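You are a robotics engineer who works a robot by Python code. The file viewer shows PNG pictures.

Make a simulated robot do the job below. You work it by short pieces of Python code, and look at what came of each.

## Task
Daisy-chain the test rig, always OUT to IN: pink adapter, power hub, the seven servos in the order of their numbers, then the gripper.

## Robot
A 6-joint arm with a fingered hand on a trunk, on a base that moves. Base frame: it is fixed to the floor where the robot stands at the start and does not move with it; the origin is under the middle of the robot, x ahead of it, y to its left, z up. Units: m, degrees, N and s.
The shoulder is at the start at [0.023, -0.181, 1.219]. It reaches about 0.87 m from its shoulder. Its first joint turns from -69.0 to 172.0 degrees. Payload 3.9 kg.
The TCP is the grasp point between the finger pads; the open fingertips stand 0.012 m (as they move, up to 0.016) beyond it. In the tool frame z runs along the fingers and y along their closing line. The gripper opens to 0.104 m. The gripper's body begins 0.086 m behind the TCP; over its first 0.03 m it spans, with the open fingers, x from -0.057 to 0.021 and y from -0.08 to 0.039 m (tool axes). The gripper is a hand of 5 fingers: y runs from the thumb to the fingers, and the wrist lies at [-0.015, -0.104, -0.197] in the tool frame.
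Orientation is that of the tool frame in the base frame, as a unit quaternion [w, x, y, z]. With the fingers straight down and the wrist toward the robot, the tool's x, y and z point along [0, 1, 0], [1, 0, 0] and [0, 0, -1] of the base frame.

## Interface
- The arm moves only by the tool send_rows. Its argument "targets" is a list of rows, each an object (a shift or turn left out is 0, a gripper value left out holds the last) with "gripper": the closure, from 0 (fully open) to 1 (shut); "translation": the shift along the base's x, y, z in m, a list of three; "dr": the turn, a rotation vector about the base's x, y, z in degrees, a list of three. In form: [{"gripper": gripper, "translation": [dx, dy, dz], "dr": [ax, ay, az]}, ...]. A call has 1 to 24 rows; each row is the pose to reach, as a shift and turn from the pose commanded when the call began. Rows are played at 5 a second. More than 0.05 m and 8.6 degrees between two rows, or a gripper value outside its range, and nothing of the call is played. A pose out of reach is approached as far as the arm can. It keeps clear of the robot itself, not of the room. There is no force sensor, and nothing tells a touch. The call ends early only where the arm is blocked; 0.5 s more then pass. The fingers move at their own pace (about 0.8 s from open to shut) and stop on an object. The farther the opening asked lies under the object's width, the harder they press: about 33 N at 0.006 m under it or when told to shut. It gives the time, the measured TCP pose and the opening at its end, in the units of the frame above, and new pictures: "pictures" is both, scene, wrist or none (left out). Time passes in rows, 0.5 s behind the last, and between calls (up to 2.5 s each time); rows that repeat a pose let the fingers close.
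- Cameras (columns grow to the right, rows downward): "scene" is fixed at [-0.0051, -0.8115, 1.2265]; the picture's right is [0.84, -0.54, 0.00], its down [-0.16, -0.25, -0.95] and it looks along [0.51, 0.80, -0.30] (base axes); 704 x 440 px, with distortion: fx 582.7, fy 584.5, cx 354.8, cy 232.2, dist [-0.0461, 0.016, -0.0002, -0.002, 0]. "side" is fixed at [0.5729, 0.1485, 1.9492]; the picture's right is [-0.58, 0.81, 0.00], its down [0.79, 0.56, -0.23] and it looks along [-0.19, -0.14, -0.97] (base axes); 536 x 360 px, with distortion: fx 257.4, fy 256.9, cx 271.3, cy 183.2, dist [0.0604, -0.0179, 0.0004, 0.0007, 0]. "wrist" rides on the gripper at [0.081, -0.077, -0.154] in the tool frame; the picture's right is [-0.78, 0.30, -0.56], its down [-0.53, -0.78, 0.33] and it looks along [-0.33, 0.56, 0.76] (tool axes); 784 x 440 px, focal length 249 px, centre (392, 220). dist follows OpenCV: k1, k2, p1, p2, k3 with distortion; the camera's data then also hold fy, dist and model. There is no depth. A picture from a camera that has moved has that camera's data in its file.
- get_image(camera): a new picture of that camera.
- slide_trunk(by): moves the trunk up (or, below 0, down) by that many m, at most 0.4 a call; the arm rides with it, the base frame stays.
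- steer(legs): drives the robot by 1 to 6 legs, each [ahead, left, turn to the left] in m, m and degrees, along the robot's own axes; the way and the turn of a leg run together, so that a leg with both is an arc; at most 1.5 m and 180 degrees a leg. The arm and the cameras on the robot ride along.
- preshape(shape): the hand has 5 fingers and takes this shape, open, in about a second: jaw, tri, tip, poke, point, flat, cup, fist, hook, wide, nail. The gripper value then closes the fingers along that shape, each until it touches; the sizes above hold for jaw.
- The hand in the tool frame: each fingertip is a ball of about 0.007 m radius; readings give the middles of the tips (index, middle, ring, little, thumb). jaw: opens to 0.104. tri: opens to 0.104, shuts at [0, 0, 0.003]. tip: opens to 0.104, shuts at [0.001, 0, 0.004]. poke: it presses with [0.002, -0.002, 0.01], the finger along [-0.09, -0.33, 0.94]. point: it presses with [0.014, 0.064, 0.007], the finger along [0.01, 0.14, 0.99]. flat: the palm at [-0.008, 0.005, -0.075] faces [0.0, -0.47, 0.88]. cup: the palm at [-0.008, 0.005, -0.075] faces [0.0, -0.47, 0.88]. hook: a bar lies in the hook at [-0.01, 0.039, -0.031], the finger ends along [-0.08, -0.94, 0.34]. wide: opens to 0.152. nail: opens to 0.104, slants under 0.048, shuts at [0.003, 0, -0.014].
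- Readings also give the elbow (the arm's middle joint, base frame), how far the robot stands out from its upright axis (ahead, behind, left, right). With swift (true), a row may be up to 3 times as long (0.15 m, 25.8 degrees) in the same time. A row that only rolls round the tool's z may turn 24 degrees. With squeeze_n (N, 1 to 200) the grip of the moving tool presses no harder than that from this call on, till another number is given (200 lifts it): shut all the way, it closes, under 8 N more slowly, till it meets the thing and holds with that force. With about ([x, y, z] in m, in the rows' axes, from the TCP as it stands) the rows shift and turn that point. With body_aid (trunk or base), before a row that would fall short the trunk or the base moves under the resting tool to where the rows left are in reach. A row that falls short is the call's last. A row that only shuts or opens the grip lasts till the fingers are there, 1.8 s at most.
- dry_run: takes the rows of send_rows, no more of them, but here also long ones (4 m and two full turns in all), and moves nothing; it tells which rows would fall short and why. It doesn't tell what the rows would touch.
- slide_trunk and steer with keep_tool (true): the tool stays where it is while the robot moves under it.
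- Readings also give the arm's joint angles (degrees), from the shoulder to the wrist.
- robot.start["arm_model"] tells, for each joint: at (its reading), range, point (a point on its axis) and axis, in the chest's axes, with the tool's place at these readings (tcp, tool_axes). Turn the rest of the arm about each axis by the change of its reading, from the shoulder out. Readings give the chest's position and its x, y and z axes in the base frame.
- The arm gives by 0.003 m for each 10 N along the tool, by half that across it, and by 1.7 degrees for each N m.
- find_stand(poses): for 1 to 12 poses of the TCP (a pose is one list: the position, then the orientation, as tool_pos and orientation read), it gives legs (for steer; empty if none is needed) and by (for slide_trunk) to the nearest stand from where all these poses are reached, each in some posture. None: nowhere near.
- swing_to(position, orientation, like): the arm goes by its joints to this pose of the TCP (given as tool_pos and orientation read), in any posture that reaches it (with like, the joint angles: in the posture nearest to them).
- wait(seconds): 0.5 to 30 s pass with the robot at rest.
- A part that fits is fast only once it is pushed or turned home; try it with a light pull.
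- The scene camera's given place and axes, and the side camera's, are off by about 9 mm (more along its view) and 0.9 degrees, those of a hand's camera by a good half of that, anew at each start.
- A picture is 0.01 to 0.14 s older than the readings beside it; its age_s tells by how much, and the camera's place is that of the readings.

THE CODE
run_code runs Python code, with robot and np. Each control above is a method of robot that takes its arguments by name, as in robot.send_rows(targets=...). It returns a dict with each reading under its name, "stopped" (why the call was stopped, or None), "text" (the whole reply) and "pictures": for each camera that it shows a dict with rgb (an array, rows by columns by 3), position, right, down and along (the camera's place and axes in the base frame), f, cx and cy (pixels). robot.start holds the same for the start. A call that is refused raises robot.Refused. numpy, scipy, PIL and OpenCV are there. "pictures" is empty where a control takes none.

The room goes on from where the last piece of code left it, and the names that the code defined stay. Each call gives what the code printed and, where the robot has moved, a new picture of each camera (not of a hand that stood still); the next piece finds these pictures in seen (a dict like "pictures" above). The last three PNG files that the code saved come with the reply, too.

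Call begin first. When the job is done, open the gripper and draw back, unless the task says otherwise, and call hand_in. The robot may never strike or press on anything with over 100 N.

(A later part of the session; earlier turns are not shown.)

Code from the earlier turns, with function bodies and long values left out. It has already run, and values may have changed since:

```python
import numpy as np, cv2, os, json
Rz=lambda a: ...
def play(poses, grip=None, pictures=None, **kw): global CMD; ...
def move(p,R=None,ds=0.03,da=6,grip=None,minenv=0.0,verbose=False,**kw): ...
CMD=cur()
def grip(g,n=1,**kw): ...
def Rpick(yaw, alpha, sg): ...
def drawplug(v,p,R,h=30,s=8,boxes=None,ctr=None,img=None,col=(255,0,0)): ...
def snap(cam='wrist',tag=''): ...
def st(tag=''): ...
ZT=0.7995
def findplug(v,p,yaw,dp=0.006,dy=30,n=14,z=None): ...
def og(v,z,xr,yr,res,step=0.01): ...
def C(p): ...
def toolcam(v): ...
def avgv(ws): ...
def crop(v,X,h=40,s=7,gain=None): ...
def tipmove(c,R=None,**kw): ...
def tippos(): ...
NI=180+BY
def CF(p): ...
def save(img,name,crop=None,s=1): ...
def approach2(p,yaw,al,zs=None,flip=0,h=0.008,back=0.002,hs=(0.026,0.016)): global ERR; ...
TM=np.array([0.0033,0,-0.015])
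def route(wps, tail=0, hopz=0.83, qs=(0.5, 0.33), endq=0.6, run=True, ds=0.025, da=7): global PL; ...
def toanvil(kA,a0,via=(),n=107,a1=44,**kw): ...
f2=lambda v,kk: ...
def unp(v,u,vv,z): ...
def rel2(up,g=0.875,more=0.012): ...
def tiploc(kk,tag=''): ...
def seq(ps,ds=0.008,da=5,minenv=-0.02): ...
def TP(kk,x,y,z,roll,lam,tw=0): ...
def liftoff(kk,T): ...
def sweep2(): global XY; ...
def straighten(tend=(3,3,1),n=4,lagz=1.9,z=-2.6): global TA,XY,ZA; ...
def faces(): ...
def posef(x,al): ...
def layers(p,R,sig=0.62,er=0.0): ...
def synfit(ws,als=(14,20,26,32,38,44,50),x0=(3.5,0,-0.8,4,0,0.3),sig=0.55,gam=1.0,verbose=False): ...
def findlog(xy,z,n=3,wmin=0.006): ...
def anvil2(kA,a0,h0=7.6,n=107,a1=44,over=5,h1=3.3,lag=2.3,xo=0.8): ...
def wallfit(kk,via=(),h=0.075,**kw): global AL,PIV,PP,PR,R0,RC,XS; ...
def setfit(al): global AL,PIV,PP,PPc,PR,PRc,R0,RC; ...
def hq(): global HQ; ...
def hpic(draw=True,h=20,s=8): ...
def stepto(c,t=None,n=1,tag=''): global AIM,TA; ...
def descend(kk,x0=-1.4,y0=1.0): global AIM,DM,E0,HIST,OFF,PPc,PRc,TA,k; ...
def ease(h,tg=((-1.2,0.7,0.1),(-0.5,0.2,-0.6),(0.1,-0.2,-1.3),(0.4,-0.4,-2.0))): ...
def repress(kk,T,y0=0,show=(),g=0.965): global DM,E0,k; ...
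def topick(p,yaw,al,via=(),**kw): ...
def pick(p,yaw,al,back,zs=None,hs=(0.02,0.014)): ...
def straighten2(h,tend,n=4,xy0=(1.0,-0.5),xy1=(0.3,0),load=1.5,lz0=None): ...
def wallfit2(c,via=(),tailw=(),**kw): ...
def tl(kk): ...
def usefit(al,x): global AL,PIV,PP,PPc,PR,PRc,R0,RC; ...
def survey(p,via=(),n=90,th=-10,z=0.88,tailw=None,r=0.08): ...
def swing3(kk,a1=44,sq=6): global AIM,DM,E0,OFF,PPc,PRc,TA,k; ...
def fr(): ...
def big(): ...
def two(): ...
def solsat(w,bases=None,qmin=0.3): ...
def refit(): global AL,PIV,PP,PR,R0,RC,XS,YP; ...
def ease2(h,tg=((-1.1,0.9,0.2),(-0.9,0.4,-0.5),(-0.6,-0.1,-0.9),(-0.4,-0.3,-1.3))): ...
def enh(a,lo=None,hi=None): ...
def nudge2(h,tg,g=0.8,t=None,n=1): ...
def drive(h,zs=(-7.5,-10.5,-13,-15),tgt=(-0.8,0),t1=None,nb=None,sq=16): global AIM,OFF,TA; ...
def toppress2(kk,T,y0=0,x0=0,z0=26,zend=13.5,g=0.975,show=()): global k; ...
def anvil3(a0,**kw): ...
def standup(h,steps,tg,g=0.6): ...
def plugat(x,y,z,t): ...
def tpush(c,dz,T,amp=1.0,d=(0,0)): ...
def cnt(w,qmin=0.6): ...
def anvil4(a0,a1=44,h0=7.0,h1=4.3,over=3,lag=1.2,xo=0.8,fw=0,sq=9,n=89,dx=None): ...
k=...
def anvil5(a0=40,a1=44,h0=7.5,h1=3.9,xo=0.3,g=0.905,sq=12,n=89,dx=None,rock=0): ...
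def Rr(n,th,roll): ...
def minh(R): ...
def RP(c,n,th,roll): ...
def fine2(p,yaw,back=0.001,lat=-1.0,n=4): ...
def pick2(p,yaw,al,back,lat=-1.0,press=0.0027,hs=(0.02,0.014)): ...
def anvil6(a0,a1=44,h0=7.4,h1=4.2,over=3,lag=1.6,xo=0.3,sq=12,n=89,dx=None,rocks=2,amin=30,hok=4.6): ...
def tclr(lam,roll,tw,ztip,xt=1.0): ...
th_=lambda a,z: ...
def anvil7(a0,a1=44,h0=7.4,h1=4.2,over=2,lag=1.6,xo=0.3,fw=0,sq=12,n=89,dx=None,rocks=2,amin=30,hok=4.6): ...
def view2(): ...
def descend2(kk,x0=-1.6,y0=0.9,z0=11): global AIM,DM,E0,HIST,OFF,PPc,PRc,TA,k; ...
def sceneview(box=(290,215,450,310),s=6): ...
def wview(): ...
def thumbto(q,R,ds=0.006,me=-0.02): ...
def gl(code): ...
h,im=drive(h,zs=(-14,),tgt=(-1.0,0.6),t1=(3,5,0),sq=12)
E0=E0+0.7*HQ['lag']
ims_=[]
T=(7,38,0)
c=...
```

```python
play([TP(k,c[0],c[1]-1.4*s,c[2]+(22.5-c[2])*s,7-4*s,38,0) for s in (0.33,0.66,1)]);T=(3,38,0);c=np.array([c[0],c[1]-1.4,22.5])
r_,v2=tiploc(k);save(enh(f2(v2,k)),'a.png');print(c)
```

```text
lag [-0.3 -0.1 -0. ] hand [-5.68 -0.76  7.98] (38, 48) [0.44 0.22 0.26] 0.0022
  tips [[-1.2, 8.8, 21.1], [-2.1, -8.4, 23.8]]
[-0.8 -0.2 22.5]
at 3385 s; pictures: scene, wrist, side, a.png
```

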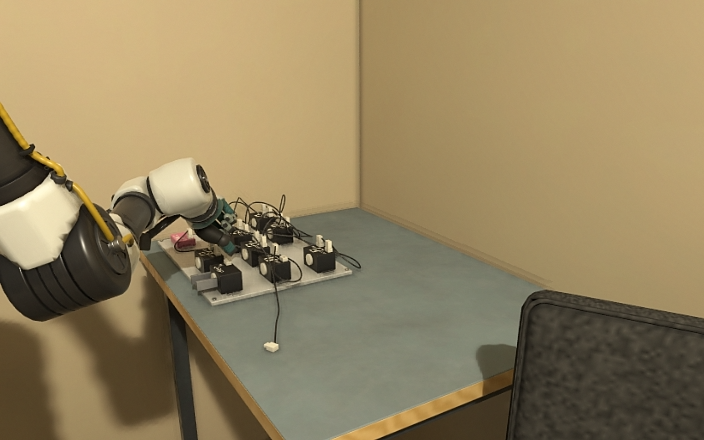

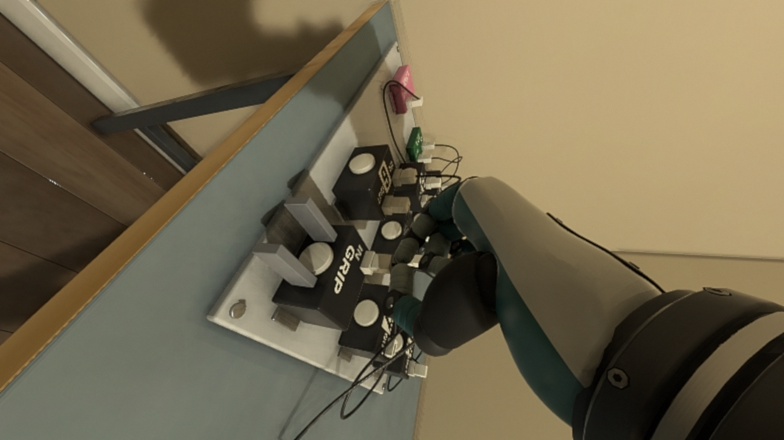

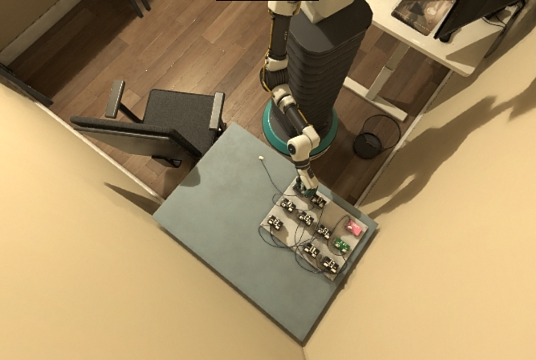

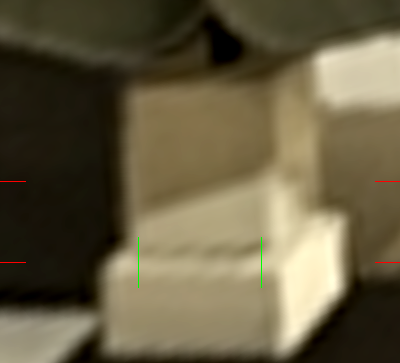

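```python
ims_=[]
for dz,dy in ((-3.5,-0.5),(-2.2,-0.3),(-1.5,0)):
    c,a=tpush(c,dz,T,0.7,d=(0,dy));ims_.append(enh(a)[:,40:380])
save(np.hstack(ims_),'a.png')
```

```text
lag [-0.7 -0.4  3.1] hand [-6.09 -1.56  7.58] (37, 48) [0.44 0.24 0.25] 0.0043
  tips [[-1.2, 8.7, 20.8], [-0.3, -11.2, 22.6]]
 lag [-1.2  0.   4.9] hand [-6.64 -1.41  7.18] (37, 47) [0.44 0.28 0.27] 0.0042
  tips [[-1.7, 8.8, 20.4], [-0.8, -11.2, 22.1]]
 lag [-0.3 -0.   6.5] hand [-5.74 -1.51  7.2 ] (37, 47) [0.47 0.27 0.26] 0.0043
  tips [[-0.9, 8.7, 20.4], [-1.1, -11.1, 22.6]]
at 3391 s; pictures: scene, wrist, side, a.png
```

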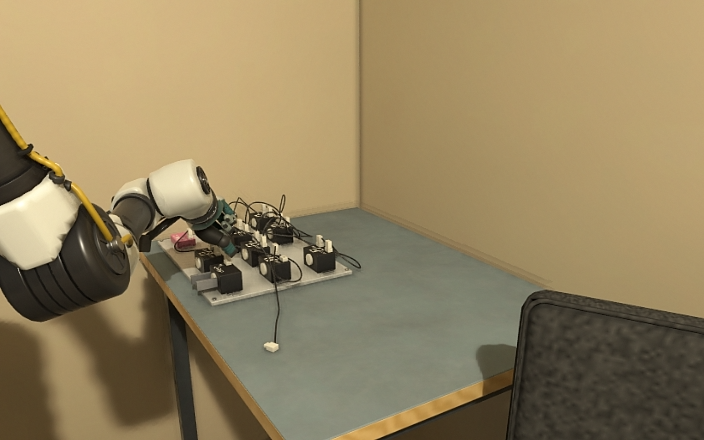

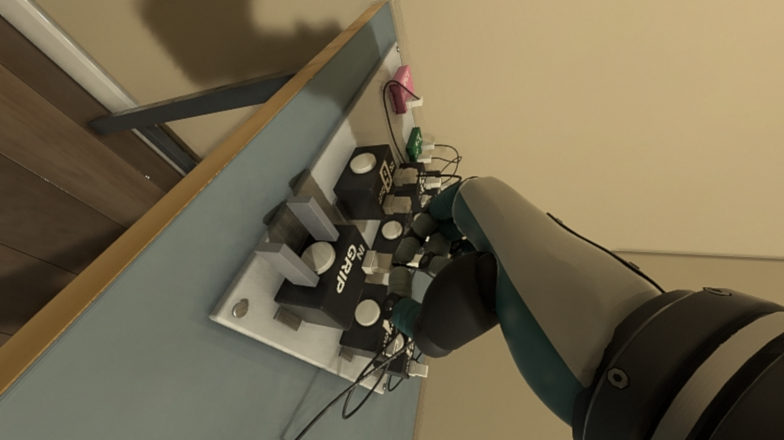

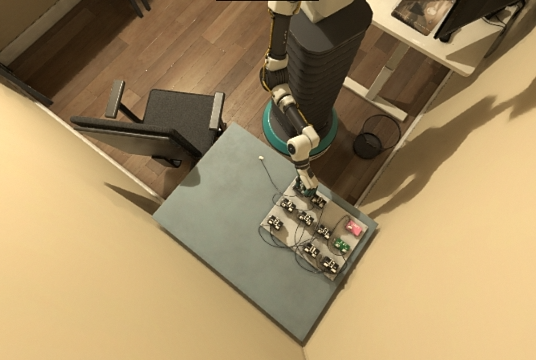

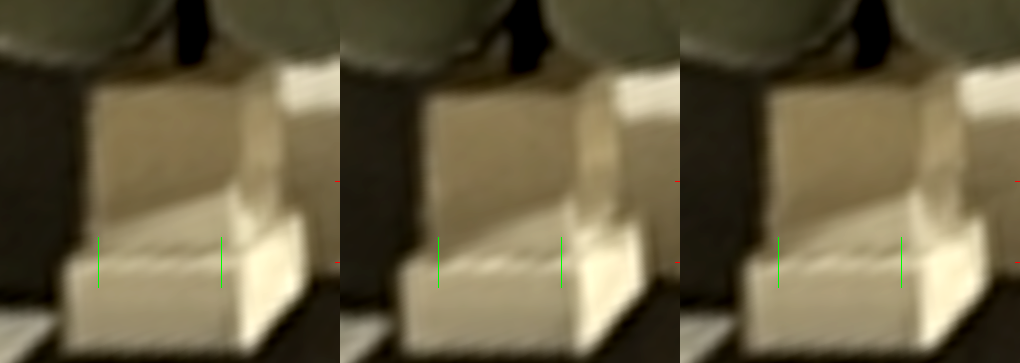

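```python
c,a=tpush(c,-0.8,T,0.6,d=(1.6,0.3))
liftoff(k,T);hq();save(np.hstack([enh(a),enh(f2(HQ['v'],k)),enh(f2(HQ['v'],'6O'))]),'a.png')
```

```text
lag [-1.7 -0.2  7.2] hand [-5.46 -1.42  7.15] (37, 48) [0.45 0.26 0.26] 0.0051
  tips [[-0.6, 8.8, 20.4], [-0.9, -10.9, 21.7]]
at 3397 s; pictures: scene, wrist, side, a.png
```

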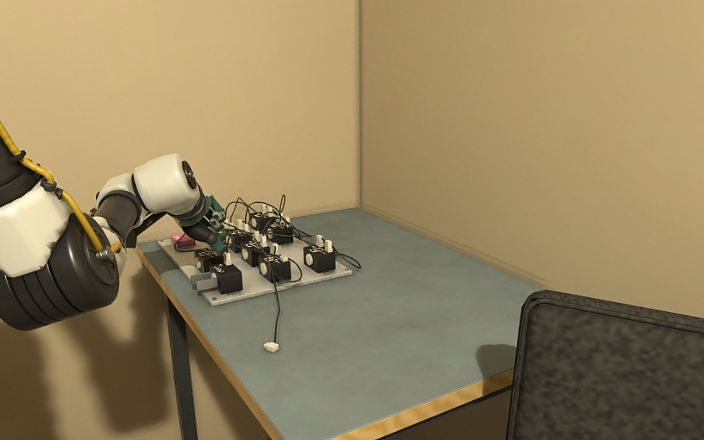

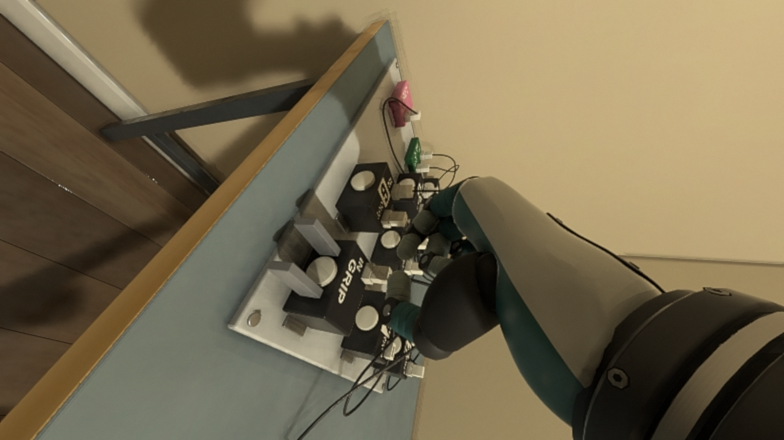

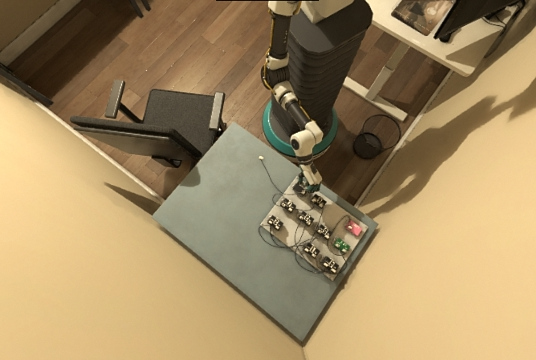

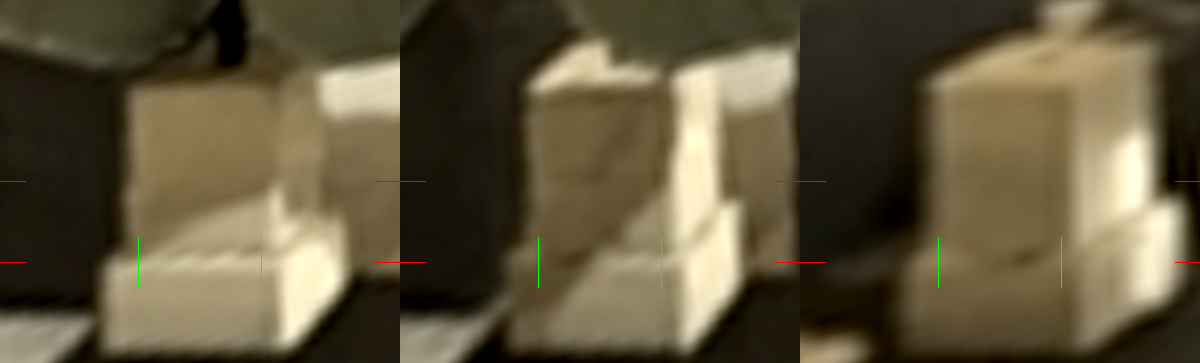

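```python
s_=CF(seen['scene']);pA=unp(s_,271,346,ZT+0.004);print(pA)
move(CMD[0]+[-0.03,0,0.02],ds=0.012);move(CMD[0]+[-0.02,-0.01,0.05],ds=0.02)
v,im=survey(pA,via=[[0.25,0.06,0.95,NI,25],[0.27,-0.08,0.91,170,-5]],n=165,th=-12,z=0.865,tailw=[[pA[0],pA[1],0.807,170,-18]])
p1,y1,s1=findplug(v,pA,155,0.006,30,30);print(p1,y1,s1)
save(im,'a.png');save(drawplug(v,p1,Rz(y1),h=26,s=7),'b.png')
```

```text
[ 0.2937 -0.1138  0.8035]
base [-0.26 -0.19 67.5   1.33] poses 0 3 u 1.13 [  5.  12. 105.  -6. -62. -29.] [-13.  43. 117.  25. -59.  -4.]
base [-0.26 -0.19 55.77  1.33] poses 3 12 u 1.3 [  5.  18. 111.  20. -74. -31.] [ -1.  44.  76.  83. -60. -42.]
planned in 5 s
hop to [-0.26  -0.192 55.9    1.329] want [-0.259 -0.187 55.773  1.331] u 0.94 tool moved [ 2.9 -1.8  2.3] q [  6.  17. 111.  20. -75. -31.]
[ 0.2923 -0.1185  0.8033] 113.01055286918177 54.95220581872579
at 3407 s; pictures: scene, wrist, side, a.png, b.png
```

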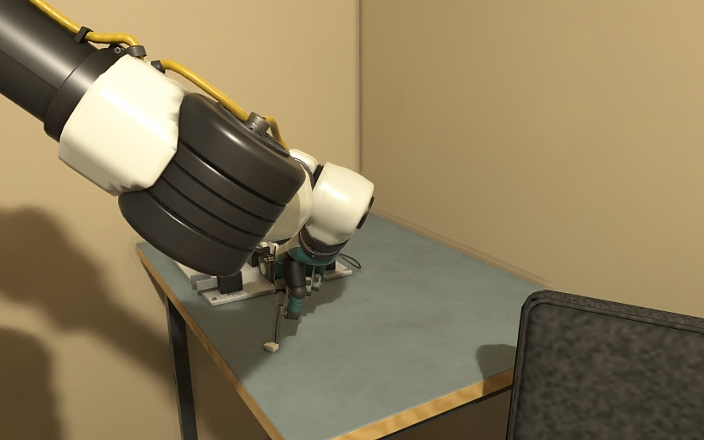

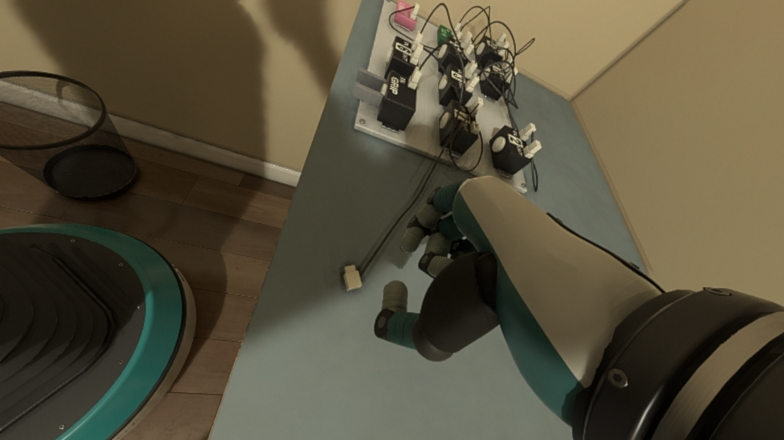

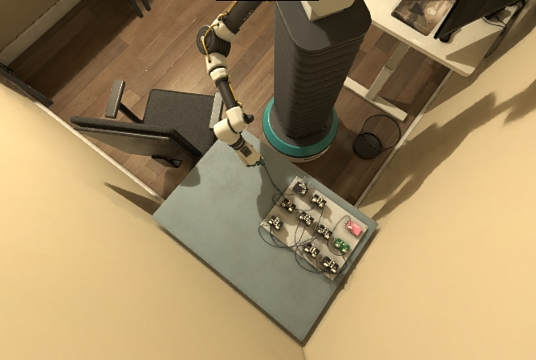

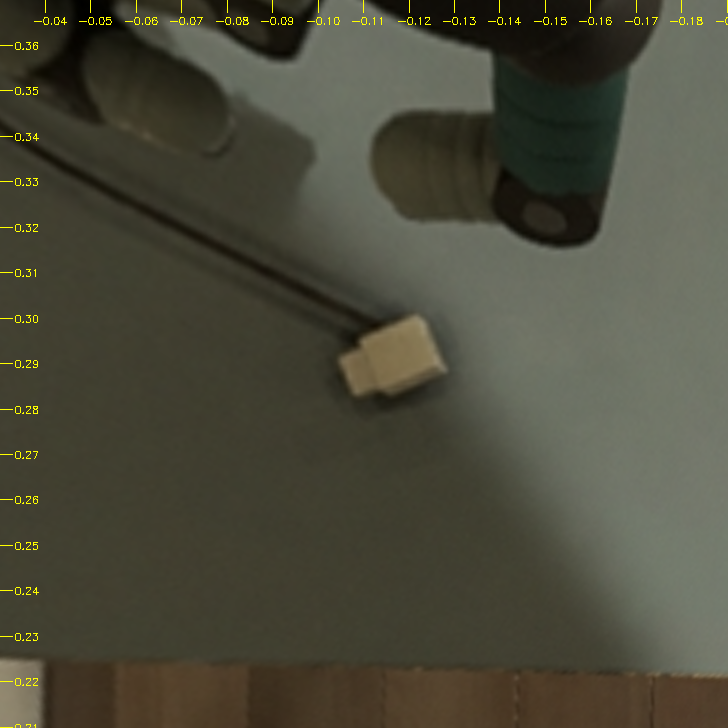

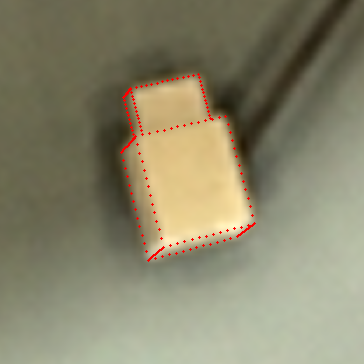

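```python
p=p1.copy();yaw=y1;al=12
for n in (23,55,90,100): print(n,cnt([p[0],p[1],0.807,n,-al],0.5))
grip(0.68,1)
route([[0.29,-0.13,0.90,120,-10],[p[0]-0.004,p[1],0.86,60,-al],[p[0],p[1],0.84,yaw-90,-al],[p[0],p[1],0.807,yaw-90,-al],[p[0],p[1],0.81,yaw-20,-al]],tail=2,hopz=0.84)
w=snap();p2,y2,s2=findplug(C(w),p,yaw,0.003,12);print(p2,y2,s2);save(drawplug(C(w),p2,Rz(y2),h=40,s=6),'a.png')
```

```text
23 3/28
55 0/49
90 0/51
100 2/46
same stand, u 0.7
planned in 0 s
[ 0.2943 -0.1179  0.8033] 109.79760494747504 48.410830755987675
at 3415 s; pictures: scene, wrist, side, a.png
```

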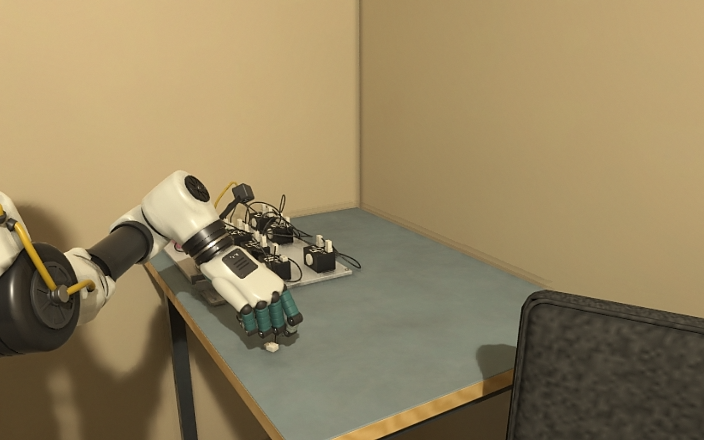

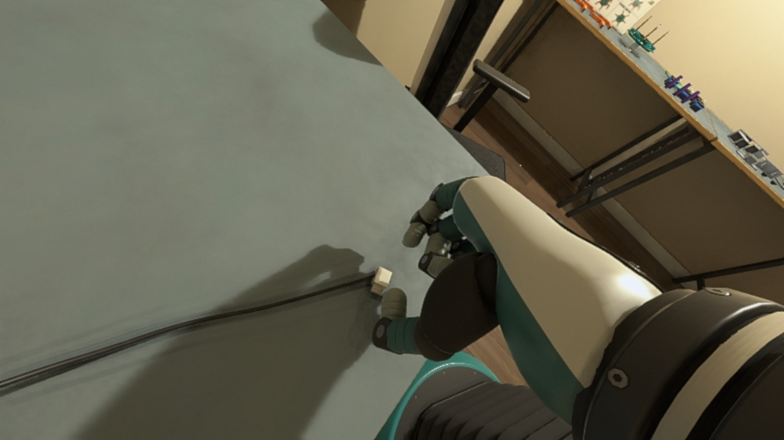

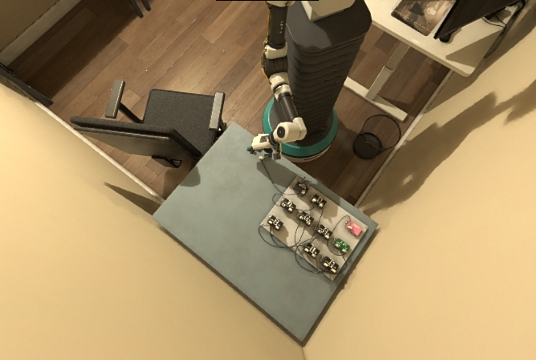

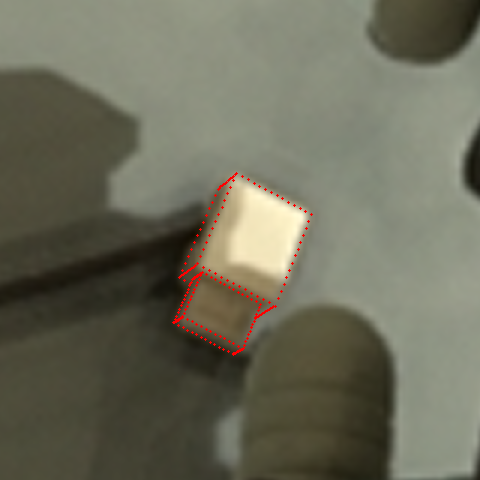

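```python
p,yaw=approach2(p2,y2,al,None,flip=-90,back=-0.00225,h=0.008,hs=(0.022,0.016))
a=fine2(p,yaw,-0.00225,lat=0.0,n=3)
grip(0.75,2,squeeze_n=5);move(CMD[0]+[0,0,-0.0018],ds=0.0015,minenv=-0.03);grip(0.92,4,squeeze_n=5);st('shut')
tv=toolcam(avgv([snap(),snap()]));save(np.hstack([a,crop(tv,TM,26,7)[0]]),'a.png')
```

```text
plug [ 0.2931 -0.1186  0.8033] 112.3 spread [0.19 0.01 0.  ] scores [43, 62] bias [-0.9 -0.5  0.3]
down dp [ 0.3 -1.   1. ] w 0.0335 [0.0017, 0.0241, -0.0125] [0.0014, -0.025, -0.0152]
tip mid rel plug [ 0.6 -0.7  5. ] 112.3 61
tip mid rel plug [ 1.6 -0.1  5. ] 111.9 65
tip mid rel plug [3.1 0.4 5. ] 112.3 65
shut dp [-0.2 -0.2  2.7] w 0.0153 [0.0032, 0.0145, -0.014] [0.0034, -0.0159, -0.0147]
at 3423 s; pictures: scene, wrist, side, a.png
```

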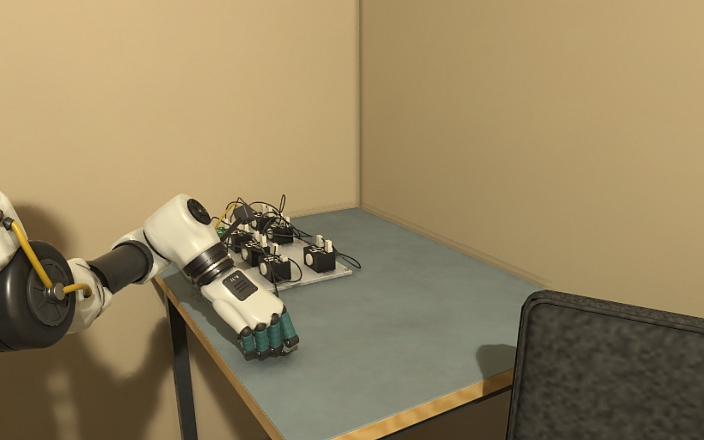

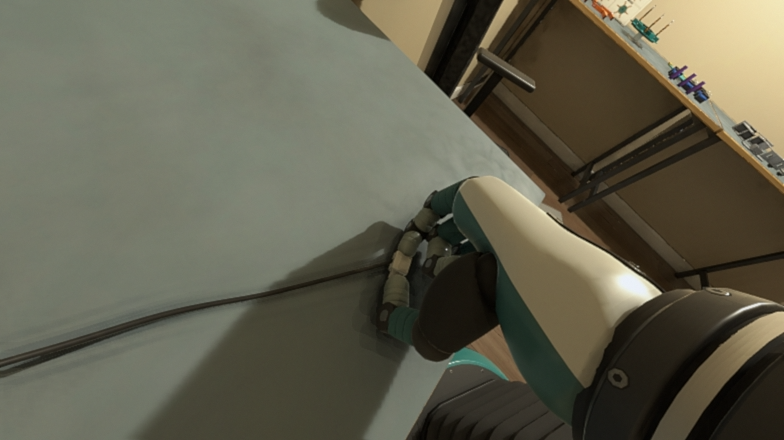

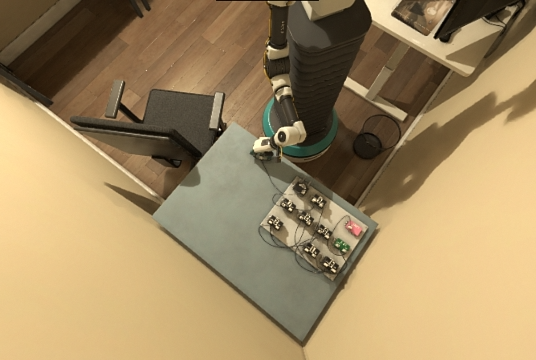

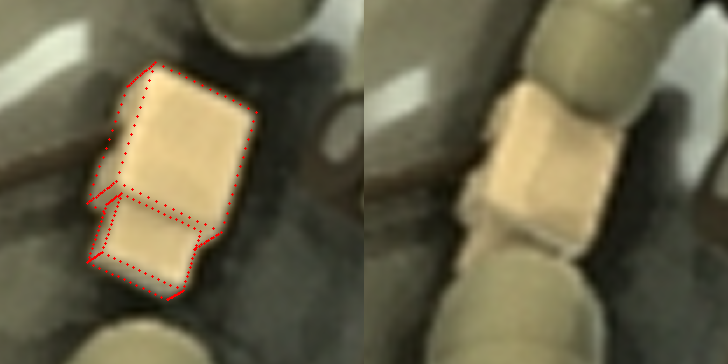

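```python
ctr_=tippos()+np.array([0,0,0.0012]);ims_=[]
for n in (yaw-90+36,yaw-90+72):
    tipmove(ctr_,Rpick(n,al,1),ds=0.004,da=4,minenv=-0.03);st('turn')
    tv=toolcam(avgv([snap(),snap()]));ims_.append(crop(tv,TM,26,7)[0])
save(np.hstack(ims_),'a.png')
```

```text
turn dp [-0.3 -1.2 -0.1] w 0.0147 [0.0032, 0.0145, -0.014] [0.0037, -0.0161, -0.0146]
turn dp [-0.  -0.9  1.9] w 0.0141 [0.0024, 0.0141, -0.0134] [0.0037, -0.0161, -0.0146]
at 3427 s; pictures: scene, wrist, side, a.png
```

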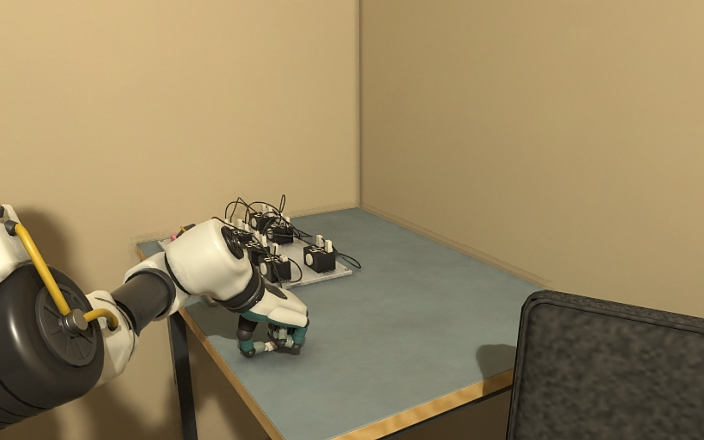

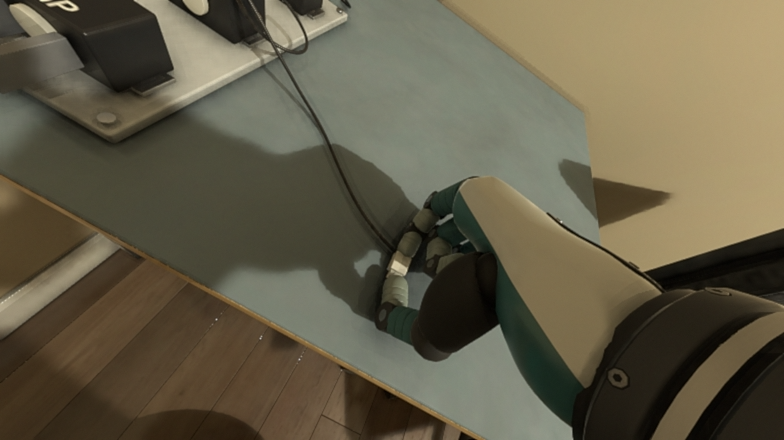

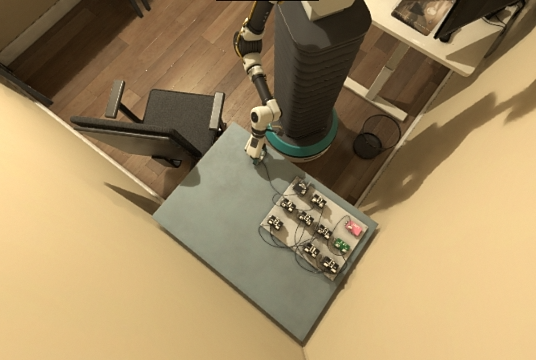

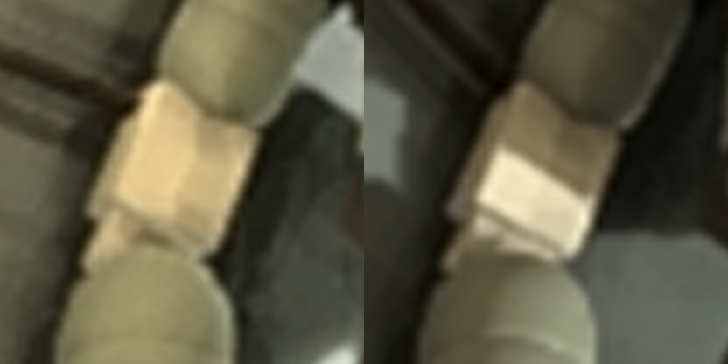

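```python
move(CMD[0]+[0,0,-0.001],ds=0.002,minenv=-0.03)
grip(0.78,3,squeeze_n=5);grip(0.68,2)
move(CMD[0]+[0,0,0.018],ds=0.005,minenv=-0.03);move(CMD[0]+[0,-0.012,0.025],ds=0.01)
v=C(snap());p1,y1,s1=findplug(v,np.array([ctr_[0]+0.003,ctr_[1],0.8033]),184,0.004,15,20);print(p1,y1,s1)
save(og(v,ZT+0.004,(0.24,0.38),(-0.17,-0.03),0.00022),'a.png');save(drawplug(v,p1,Rz(y1),h=26,s=7),'b.png')
```

```text
[ 0.2969 -0.1156  0.8033] 180.96684320895142 53.77074048653634
at 3433 s; pictures: scene, wrist, side, a.png, b.png
```

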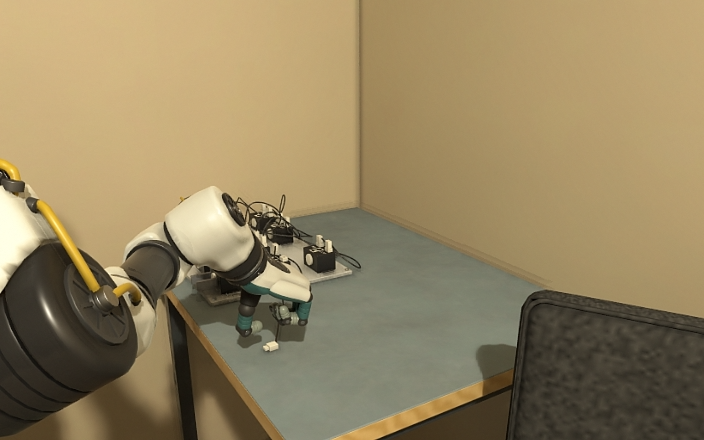

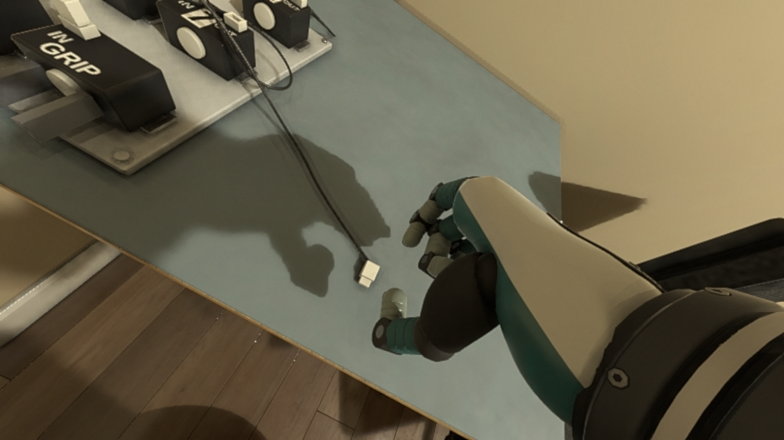

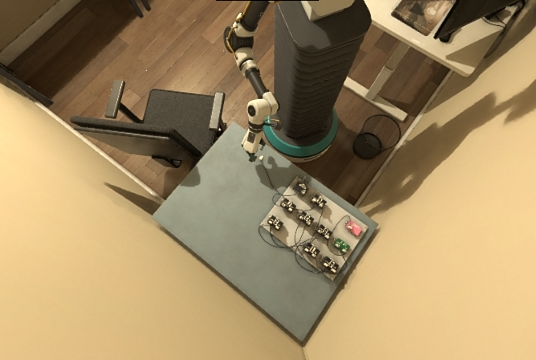

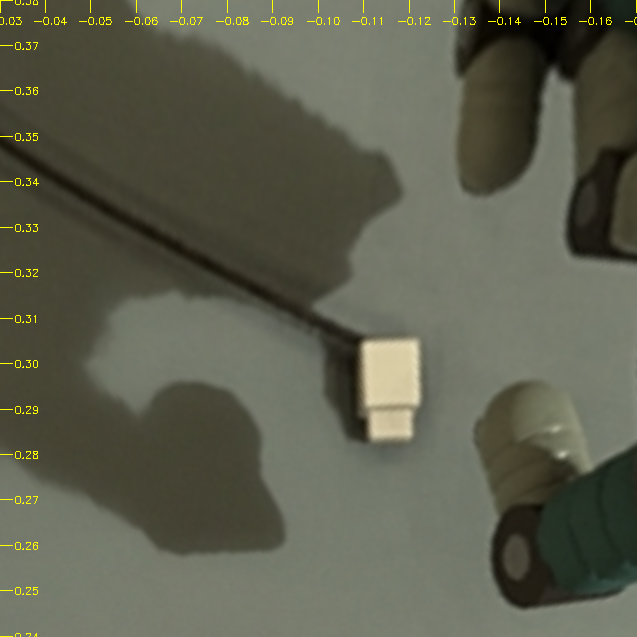

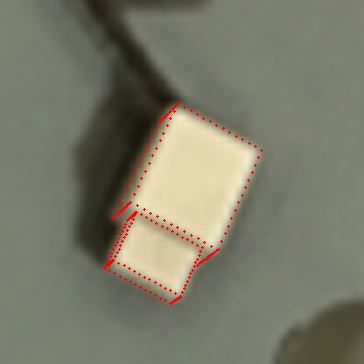

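```python
al=18;grip(0.77,1)
p,yaw,s_,im=topick(p1,y1,al,via=[[0.293,-0.135,0.86,140,-14]])
p,yaw,im=pick2(p,yaw,al,0.0012,press=0.0023)
save(im,'a.png')
```

```text
same stand, u 1.23
planned in 0 s
[ 0.2956 -0.1137  0.8033] 181.7 51
plug [ 0.2949 -0.1153  0.8033] 181.5 spread [0.49 0.38 0.  ] scores [54, 64] bias [-0.3 -0.3 -1.2]
down dp [1.  0.4 0.8] w 0.0255 [0.0019, 0.0187, -0.0133] [0.0029, -0.0194, -0.0148]
tip mid rel plug [-1.5 -1.7  5.1] 181.0 62
tip mid rel plug [-0.8 -0.4  5.1] 181.3 67
shut dp [-0.6 -0.8  2.9] w 0.0089 [0.0024, 0.01, -0.0144] [0.0033, -0.0127, -0.0169]
up dp [-0.3 -0.   1.4] w 0.0074 [0.0033, 0.0111, -0.0135] [0.0011, -0.012, -0.0149]
at 3447 s; pictures: scene, wrist, side, a.png
```

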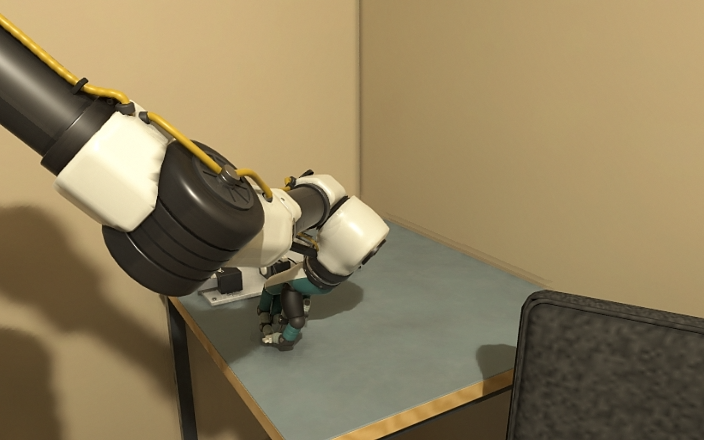

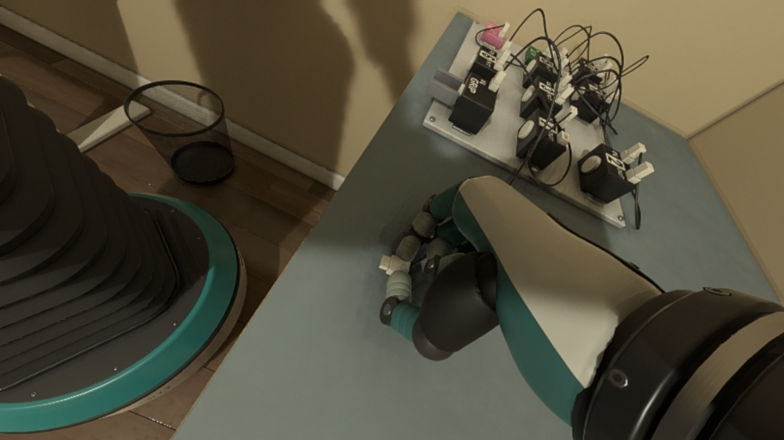

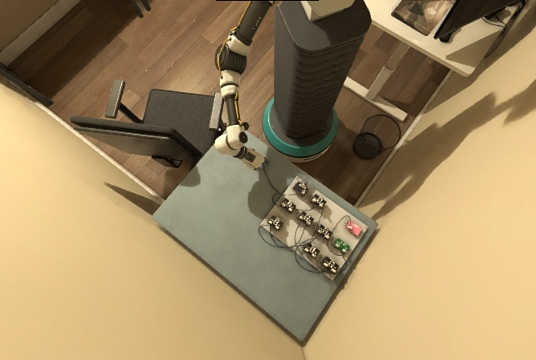

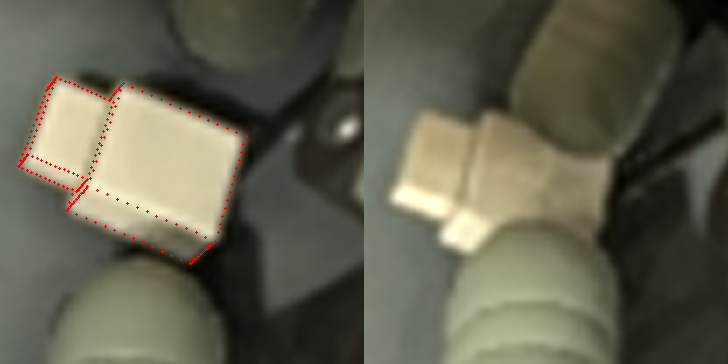

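```python
route([[0.30,-0.112,0.86,180,-18],[0.38,-0.07,0.91,150,-18],[0.44,-0.03,0.93,110,-18]],hopz=0.85)
st('mid')
```

```text
same stand, u 1.3
planned in 0 s
mid dp [0.3 0.1 0.4] w 0.0074 [0.0033, 0.0111, -0.0135] [0.0011, -0.012, -0.0149]
at 3451 s; pictures: scene, wrist, side
```

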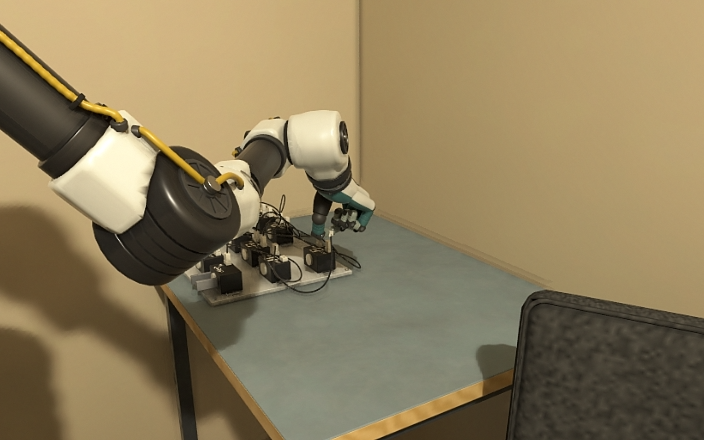

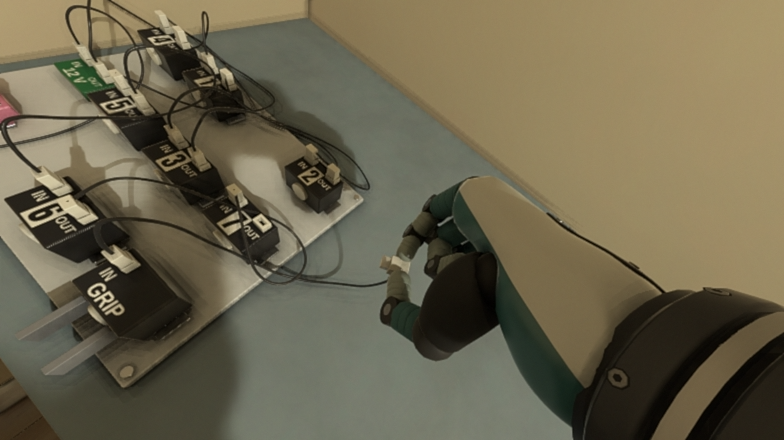

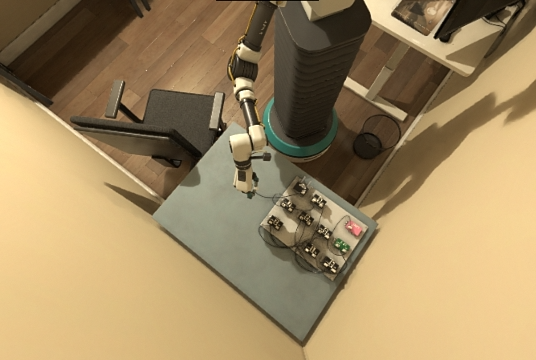

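```python
toanvil('7O',al,via=[[0.45,-0.03,0.88,95,-18],[0.435,0.04,0.885,89,-18]],n=89,hopz=0.85)
st('over anvil')
im=robot.get_image(camera='scene')['pictures']['scene']['rgb'];save(enh(cv2.resize(im[190:330,190:380],None,fx=5,fy=5,interpolation=cv2.INTER_CUBIC)),'a.png')
```

```text
same stand, u 1.05
planned in 0 s
over anvil dp [0.1 1.2 1.1] w 0.0074 [0.004, 0.0098, -0.0135] [0.0036, -0.0133, -0.0146]
at 3454 s; pictures: scene, wrist, side, a.png
```

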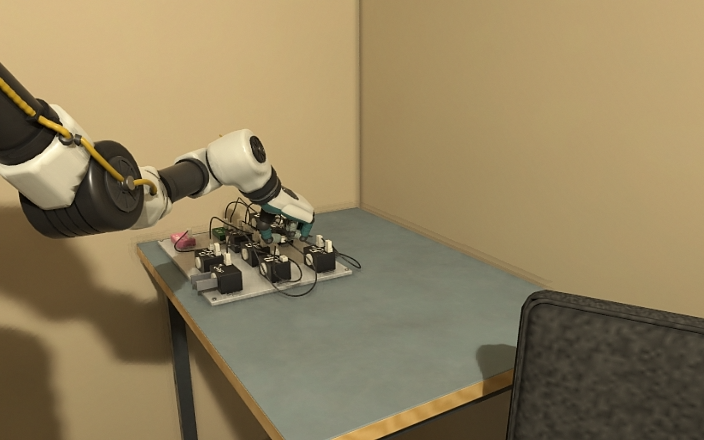

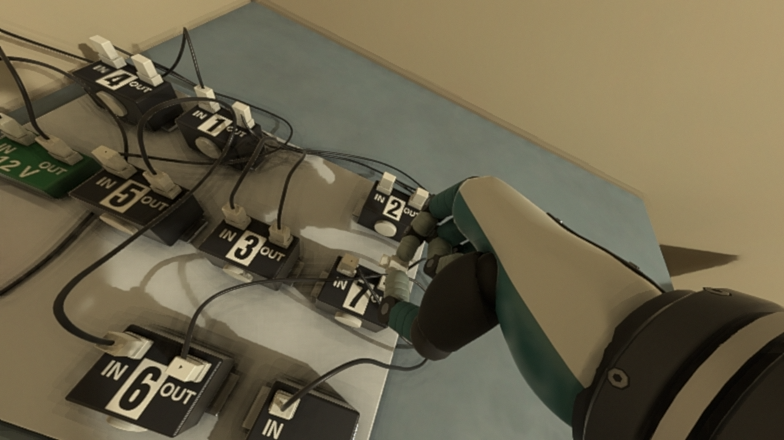

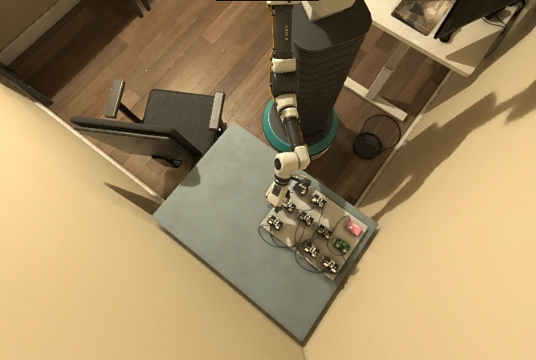

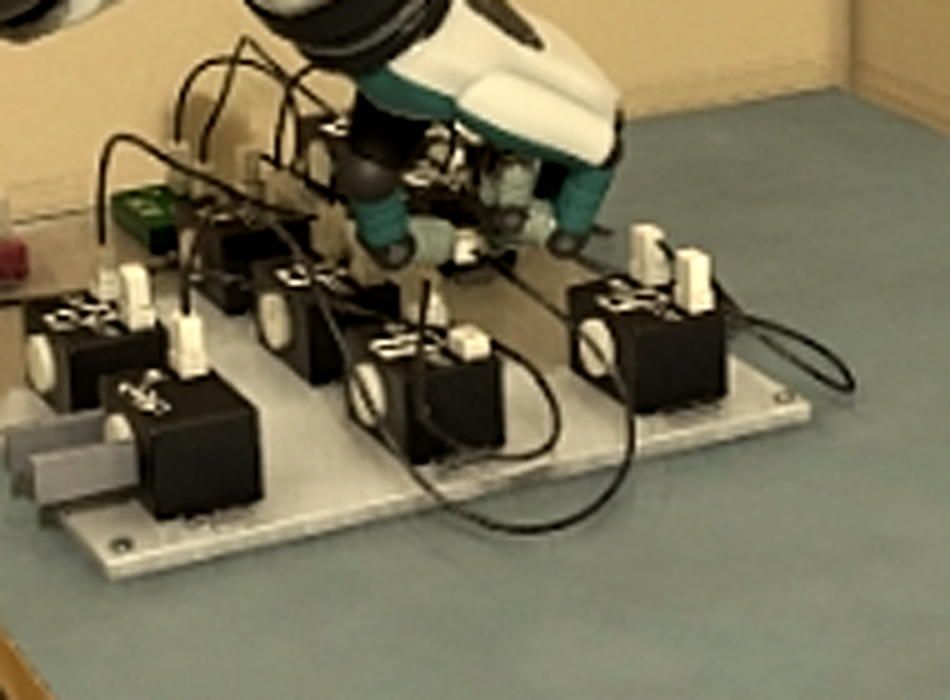

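```python
h,im=anvil7(al,xo=1.0,fw=0.5,h1=4.4,sq=12,hok=4.8);save(im,'a.png')
```

```text
loc e [-0.1  0.9  0.5] d [ 0.9 -0.3 -0.2 -0.   0.   0. ] (64, 78, array([0.15, 0.1 , 0.3 , 0.08, 0.09, 0.04]))
loc e [0.1 0.2 0.3] d [ 0.4 -1.1 -0.9  0.   0.   0. ] (62, 77, array([0.15, 0.11, 0.33, 0.08, 0.09, 0.05]))
loc e [ 1.  -0.5  1.6] d [ 0.6 -0.4 -1.5 -0.   0.1  0.1] (101, 130, array([0.13, 0.15, 0.32, 0.08, 0.1 , 0.04]))
pass tip mid over rim [ 1.1 -1.5  4. ] lag 1.2 0.0083
loc e [ 1.  -0.4  1.5] d [-0.7 -0.8  0.5  0.   0.   0.1] (86, 116, array([0.15, 0.18, 0.37, 0.08, 0.08, 0.05]))
shut tip mid over rim [ 1.  -1.4  4.3] lag 1.1 0.0075
lifted dp [-0.4 -0.1 -0.5] w 0.0074 [0.0028, 0.0098, -0.0142] [0.0022, -0.0128, -0.015]
at 3464 s; pictures: scene, wrist, side, a.png
```

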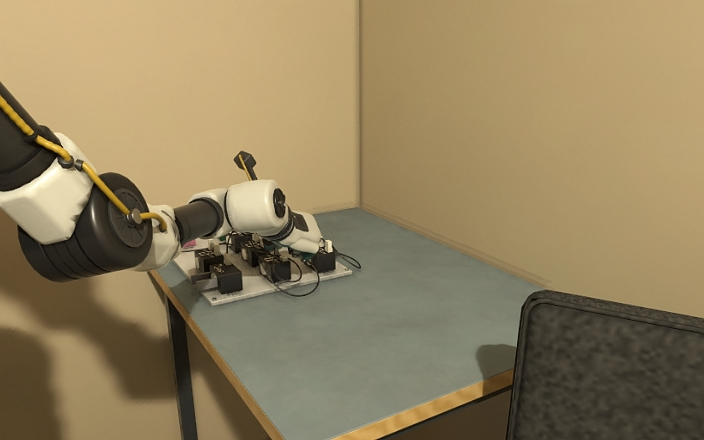

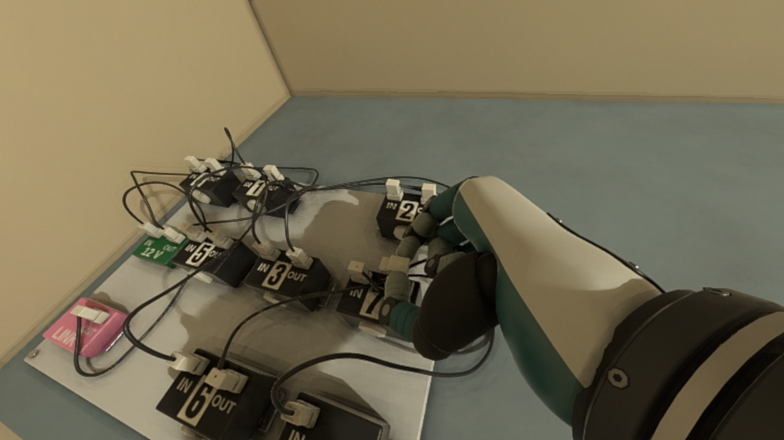

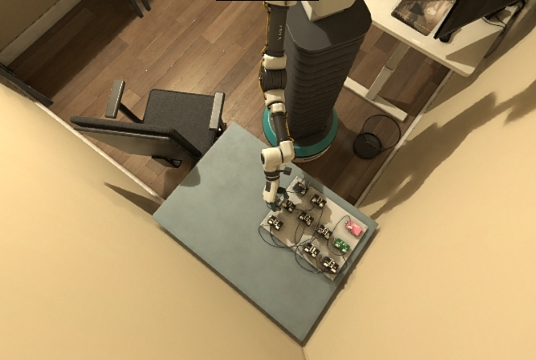

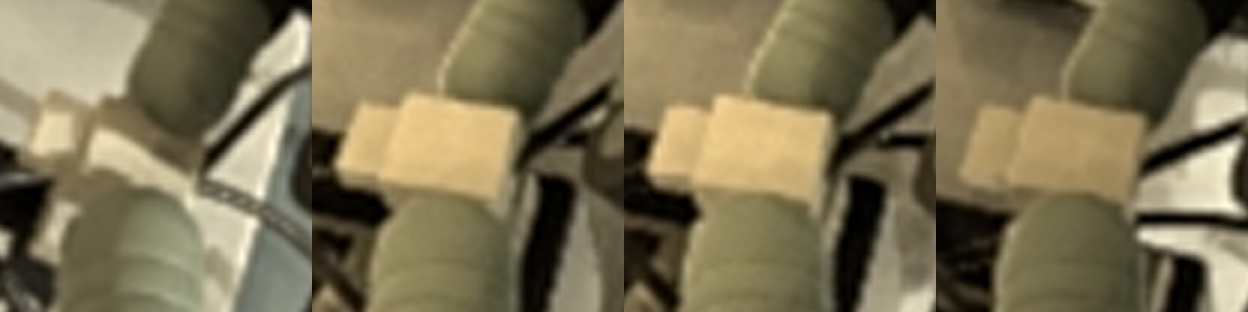

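```python
ZP=0.0;usefit(41,np.array([2.0,1.0,0.0,3.0,1.5,1.0]))
route([[0.42,0.092,0.91,95,-38],[0.425,0.085,0.94,140,10],[0.412,0.085,0.96,NI+26,55]]+tl('7O'),tail=3,hopz=0.86,endq=0.75)
st('refit');im=refit();save(im,'a.png')
```

```text
same stand, u 1.05
planned in 0 s
refit dp [ 1.2 -0.4  0.8] w 0.0069 [0.0039, 0.0102, -0.0139] [0.0022, -0.0128, -0.015]
26:243 32:189 38:170 44:160 50:191 56:195 | alpha 42.4 x [ 1.6  0.8 -0.4  4.5  0.8  1. ]
YP 1.3
at 3472 s; pictures: scene, wrist, side, a.png
```

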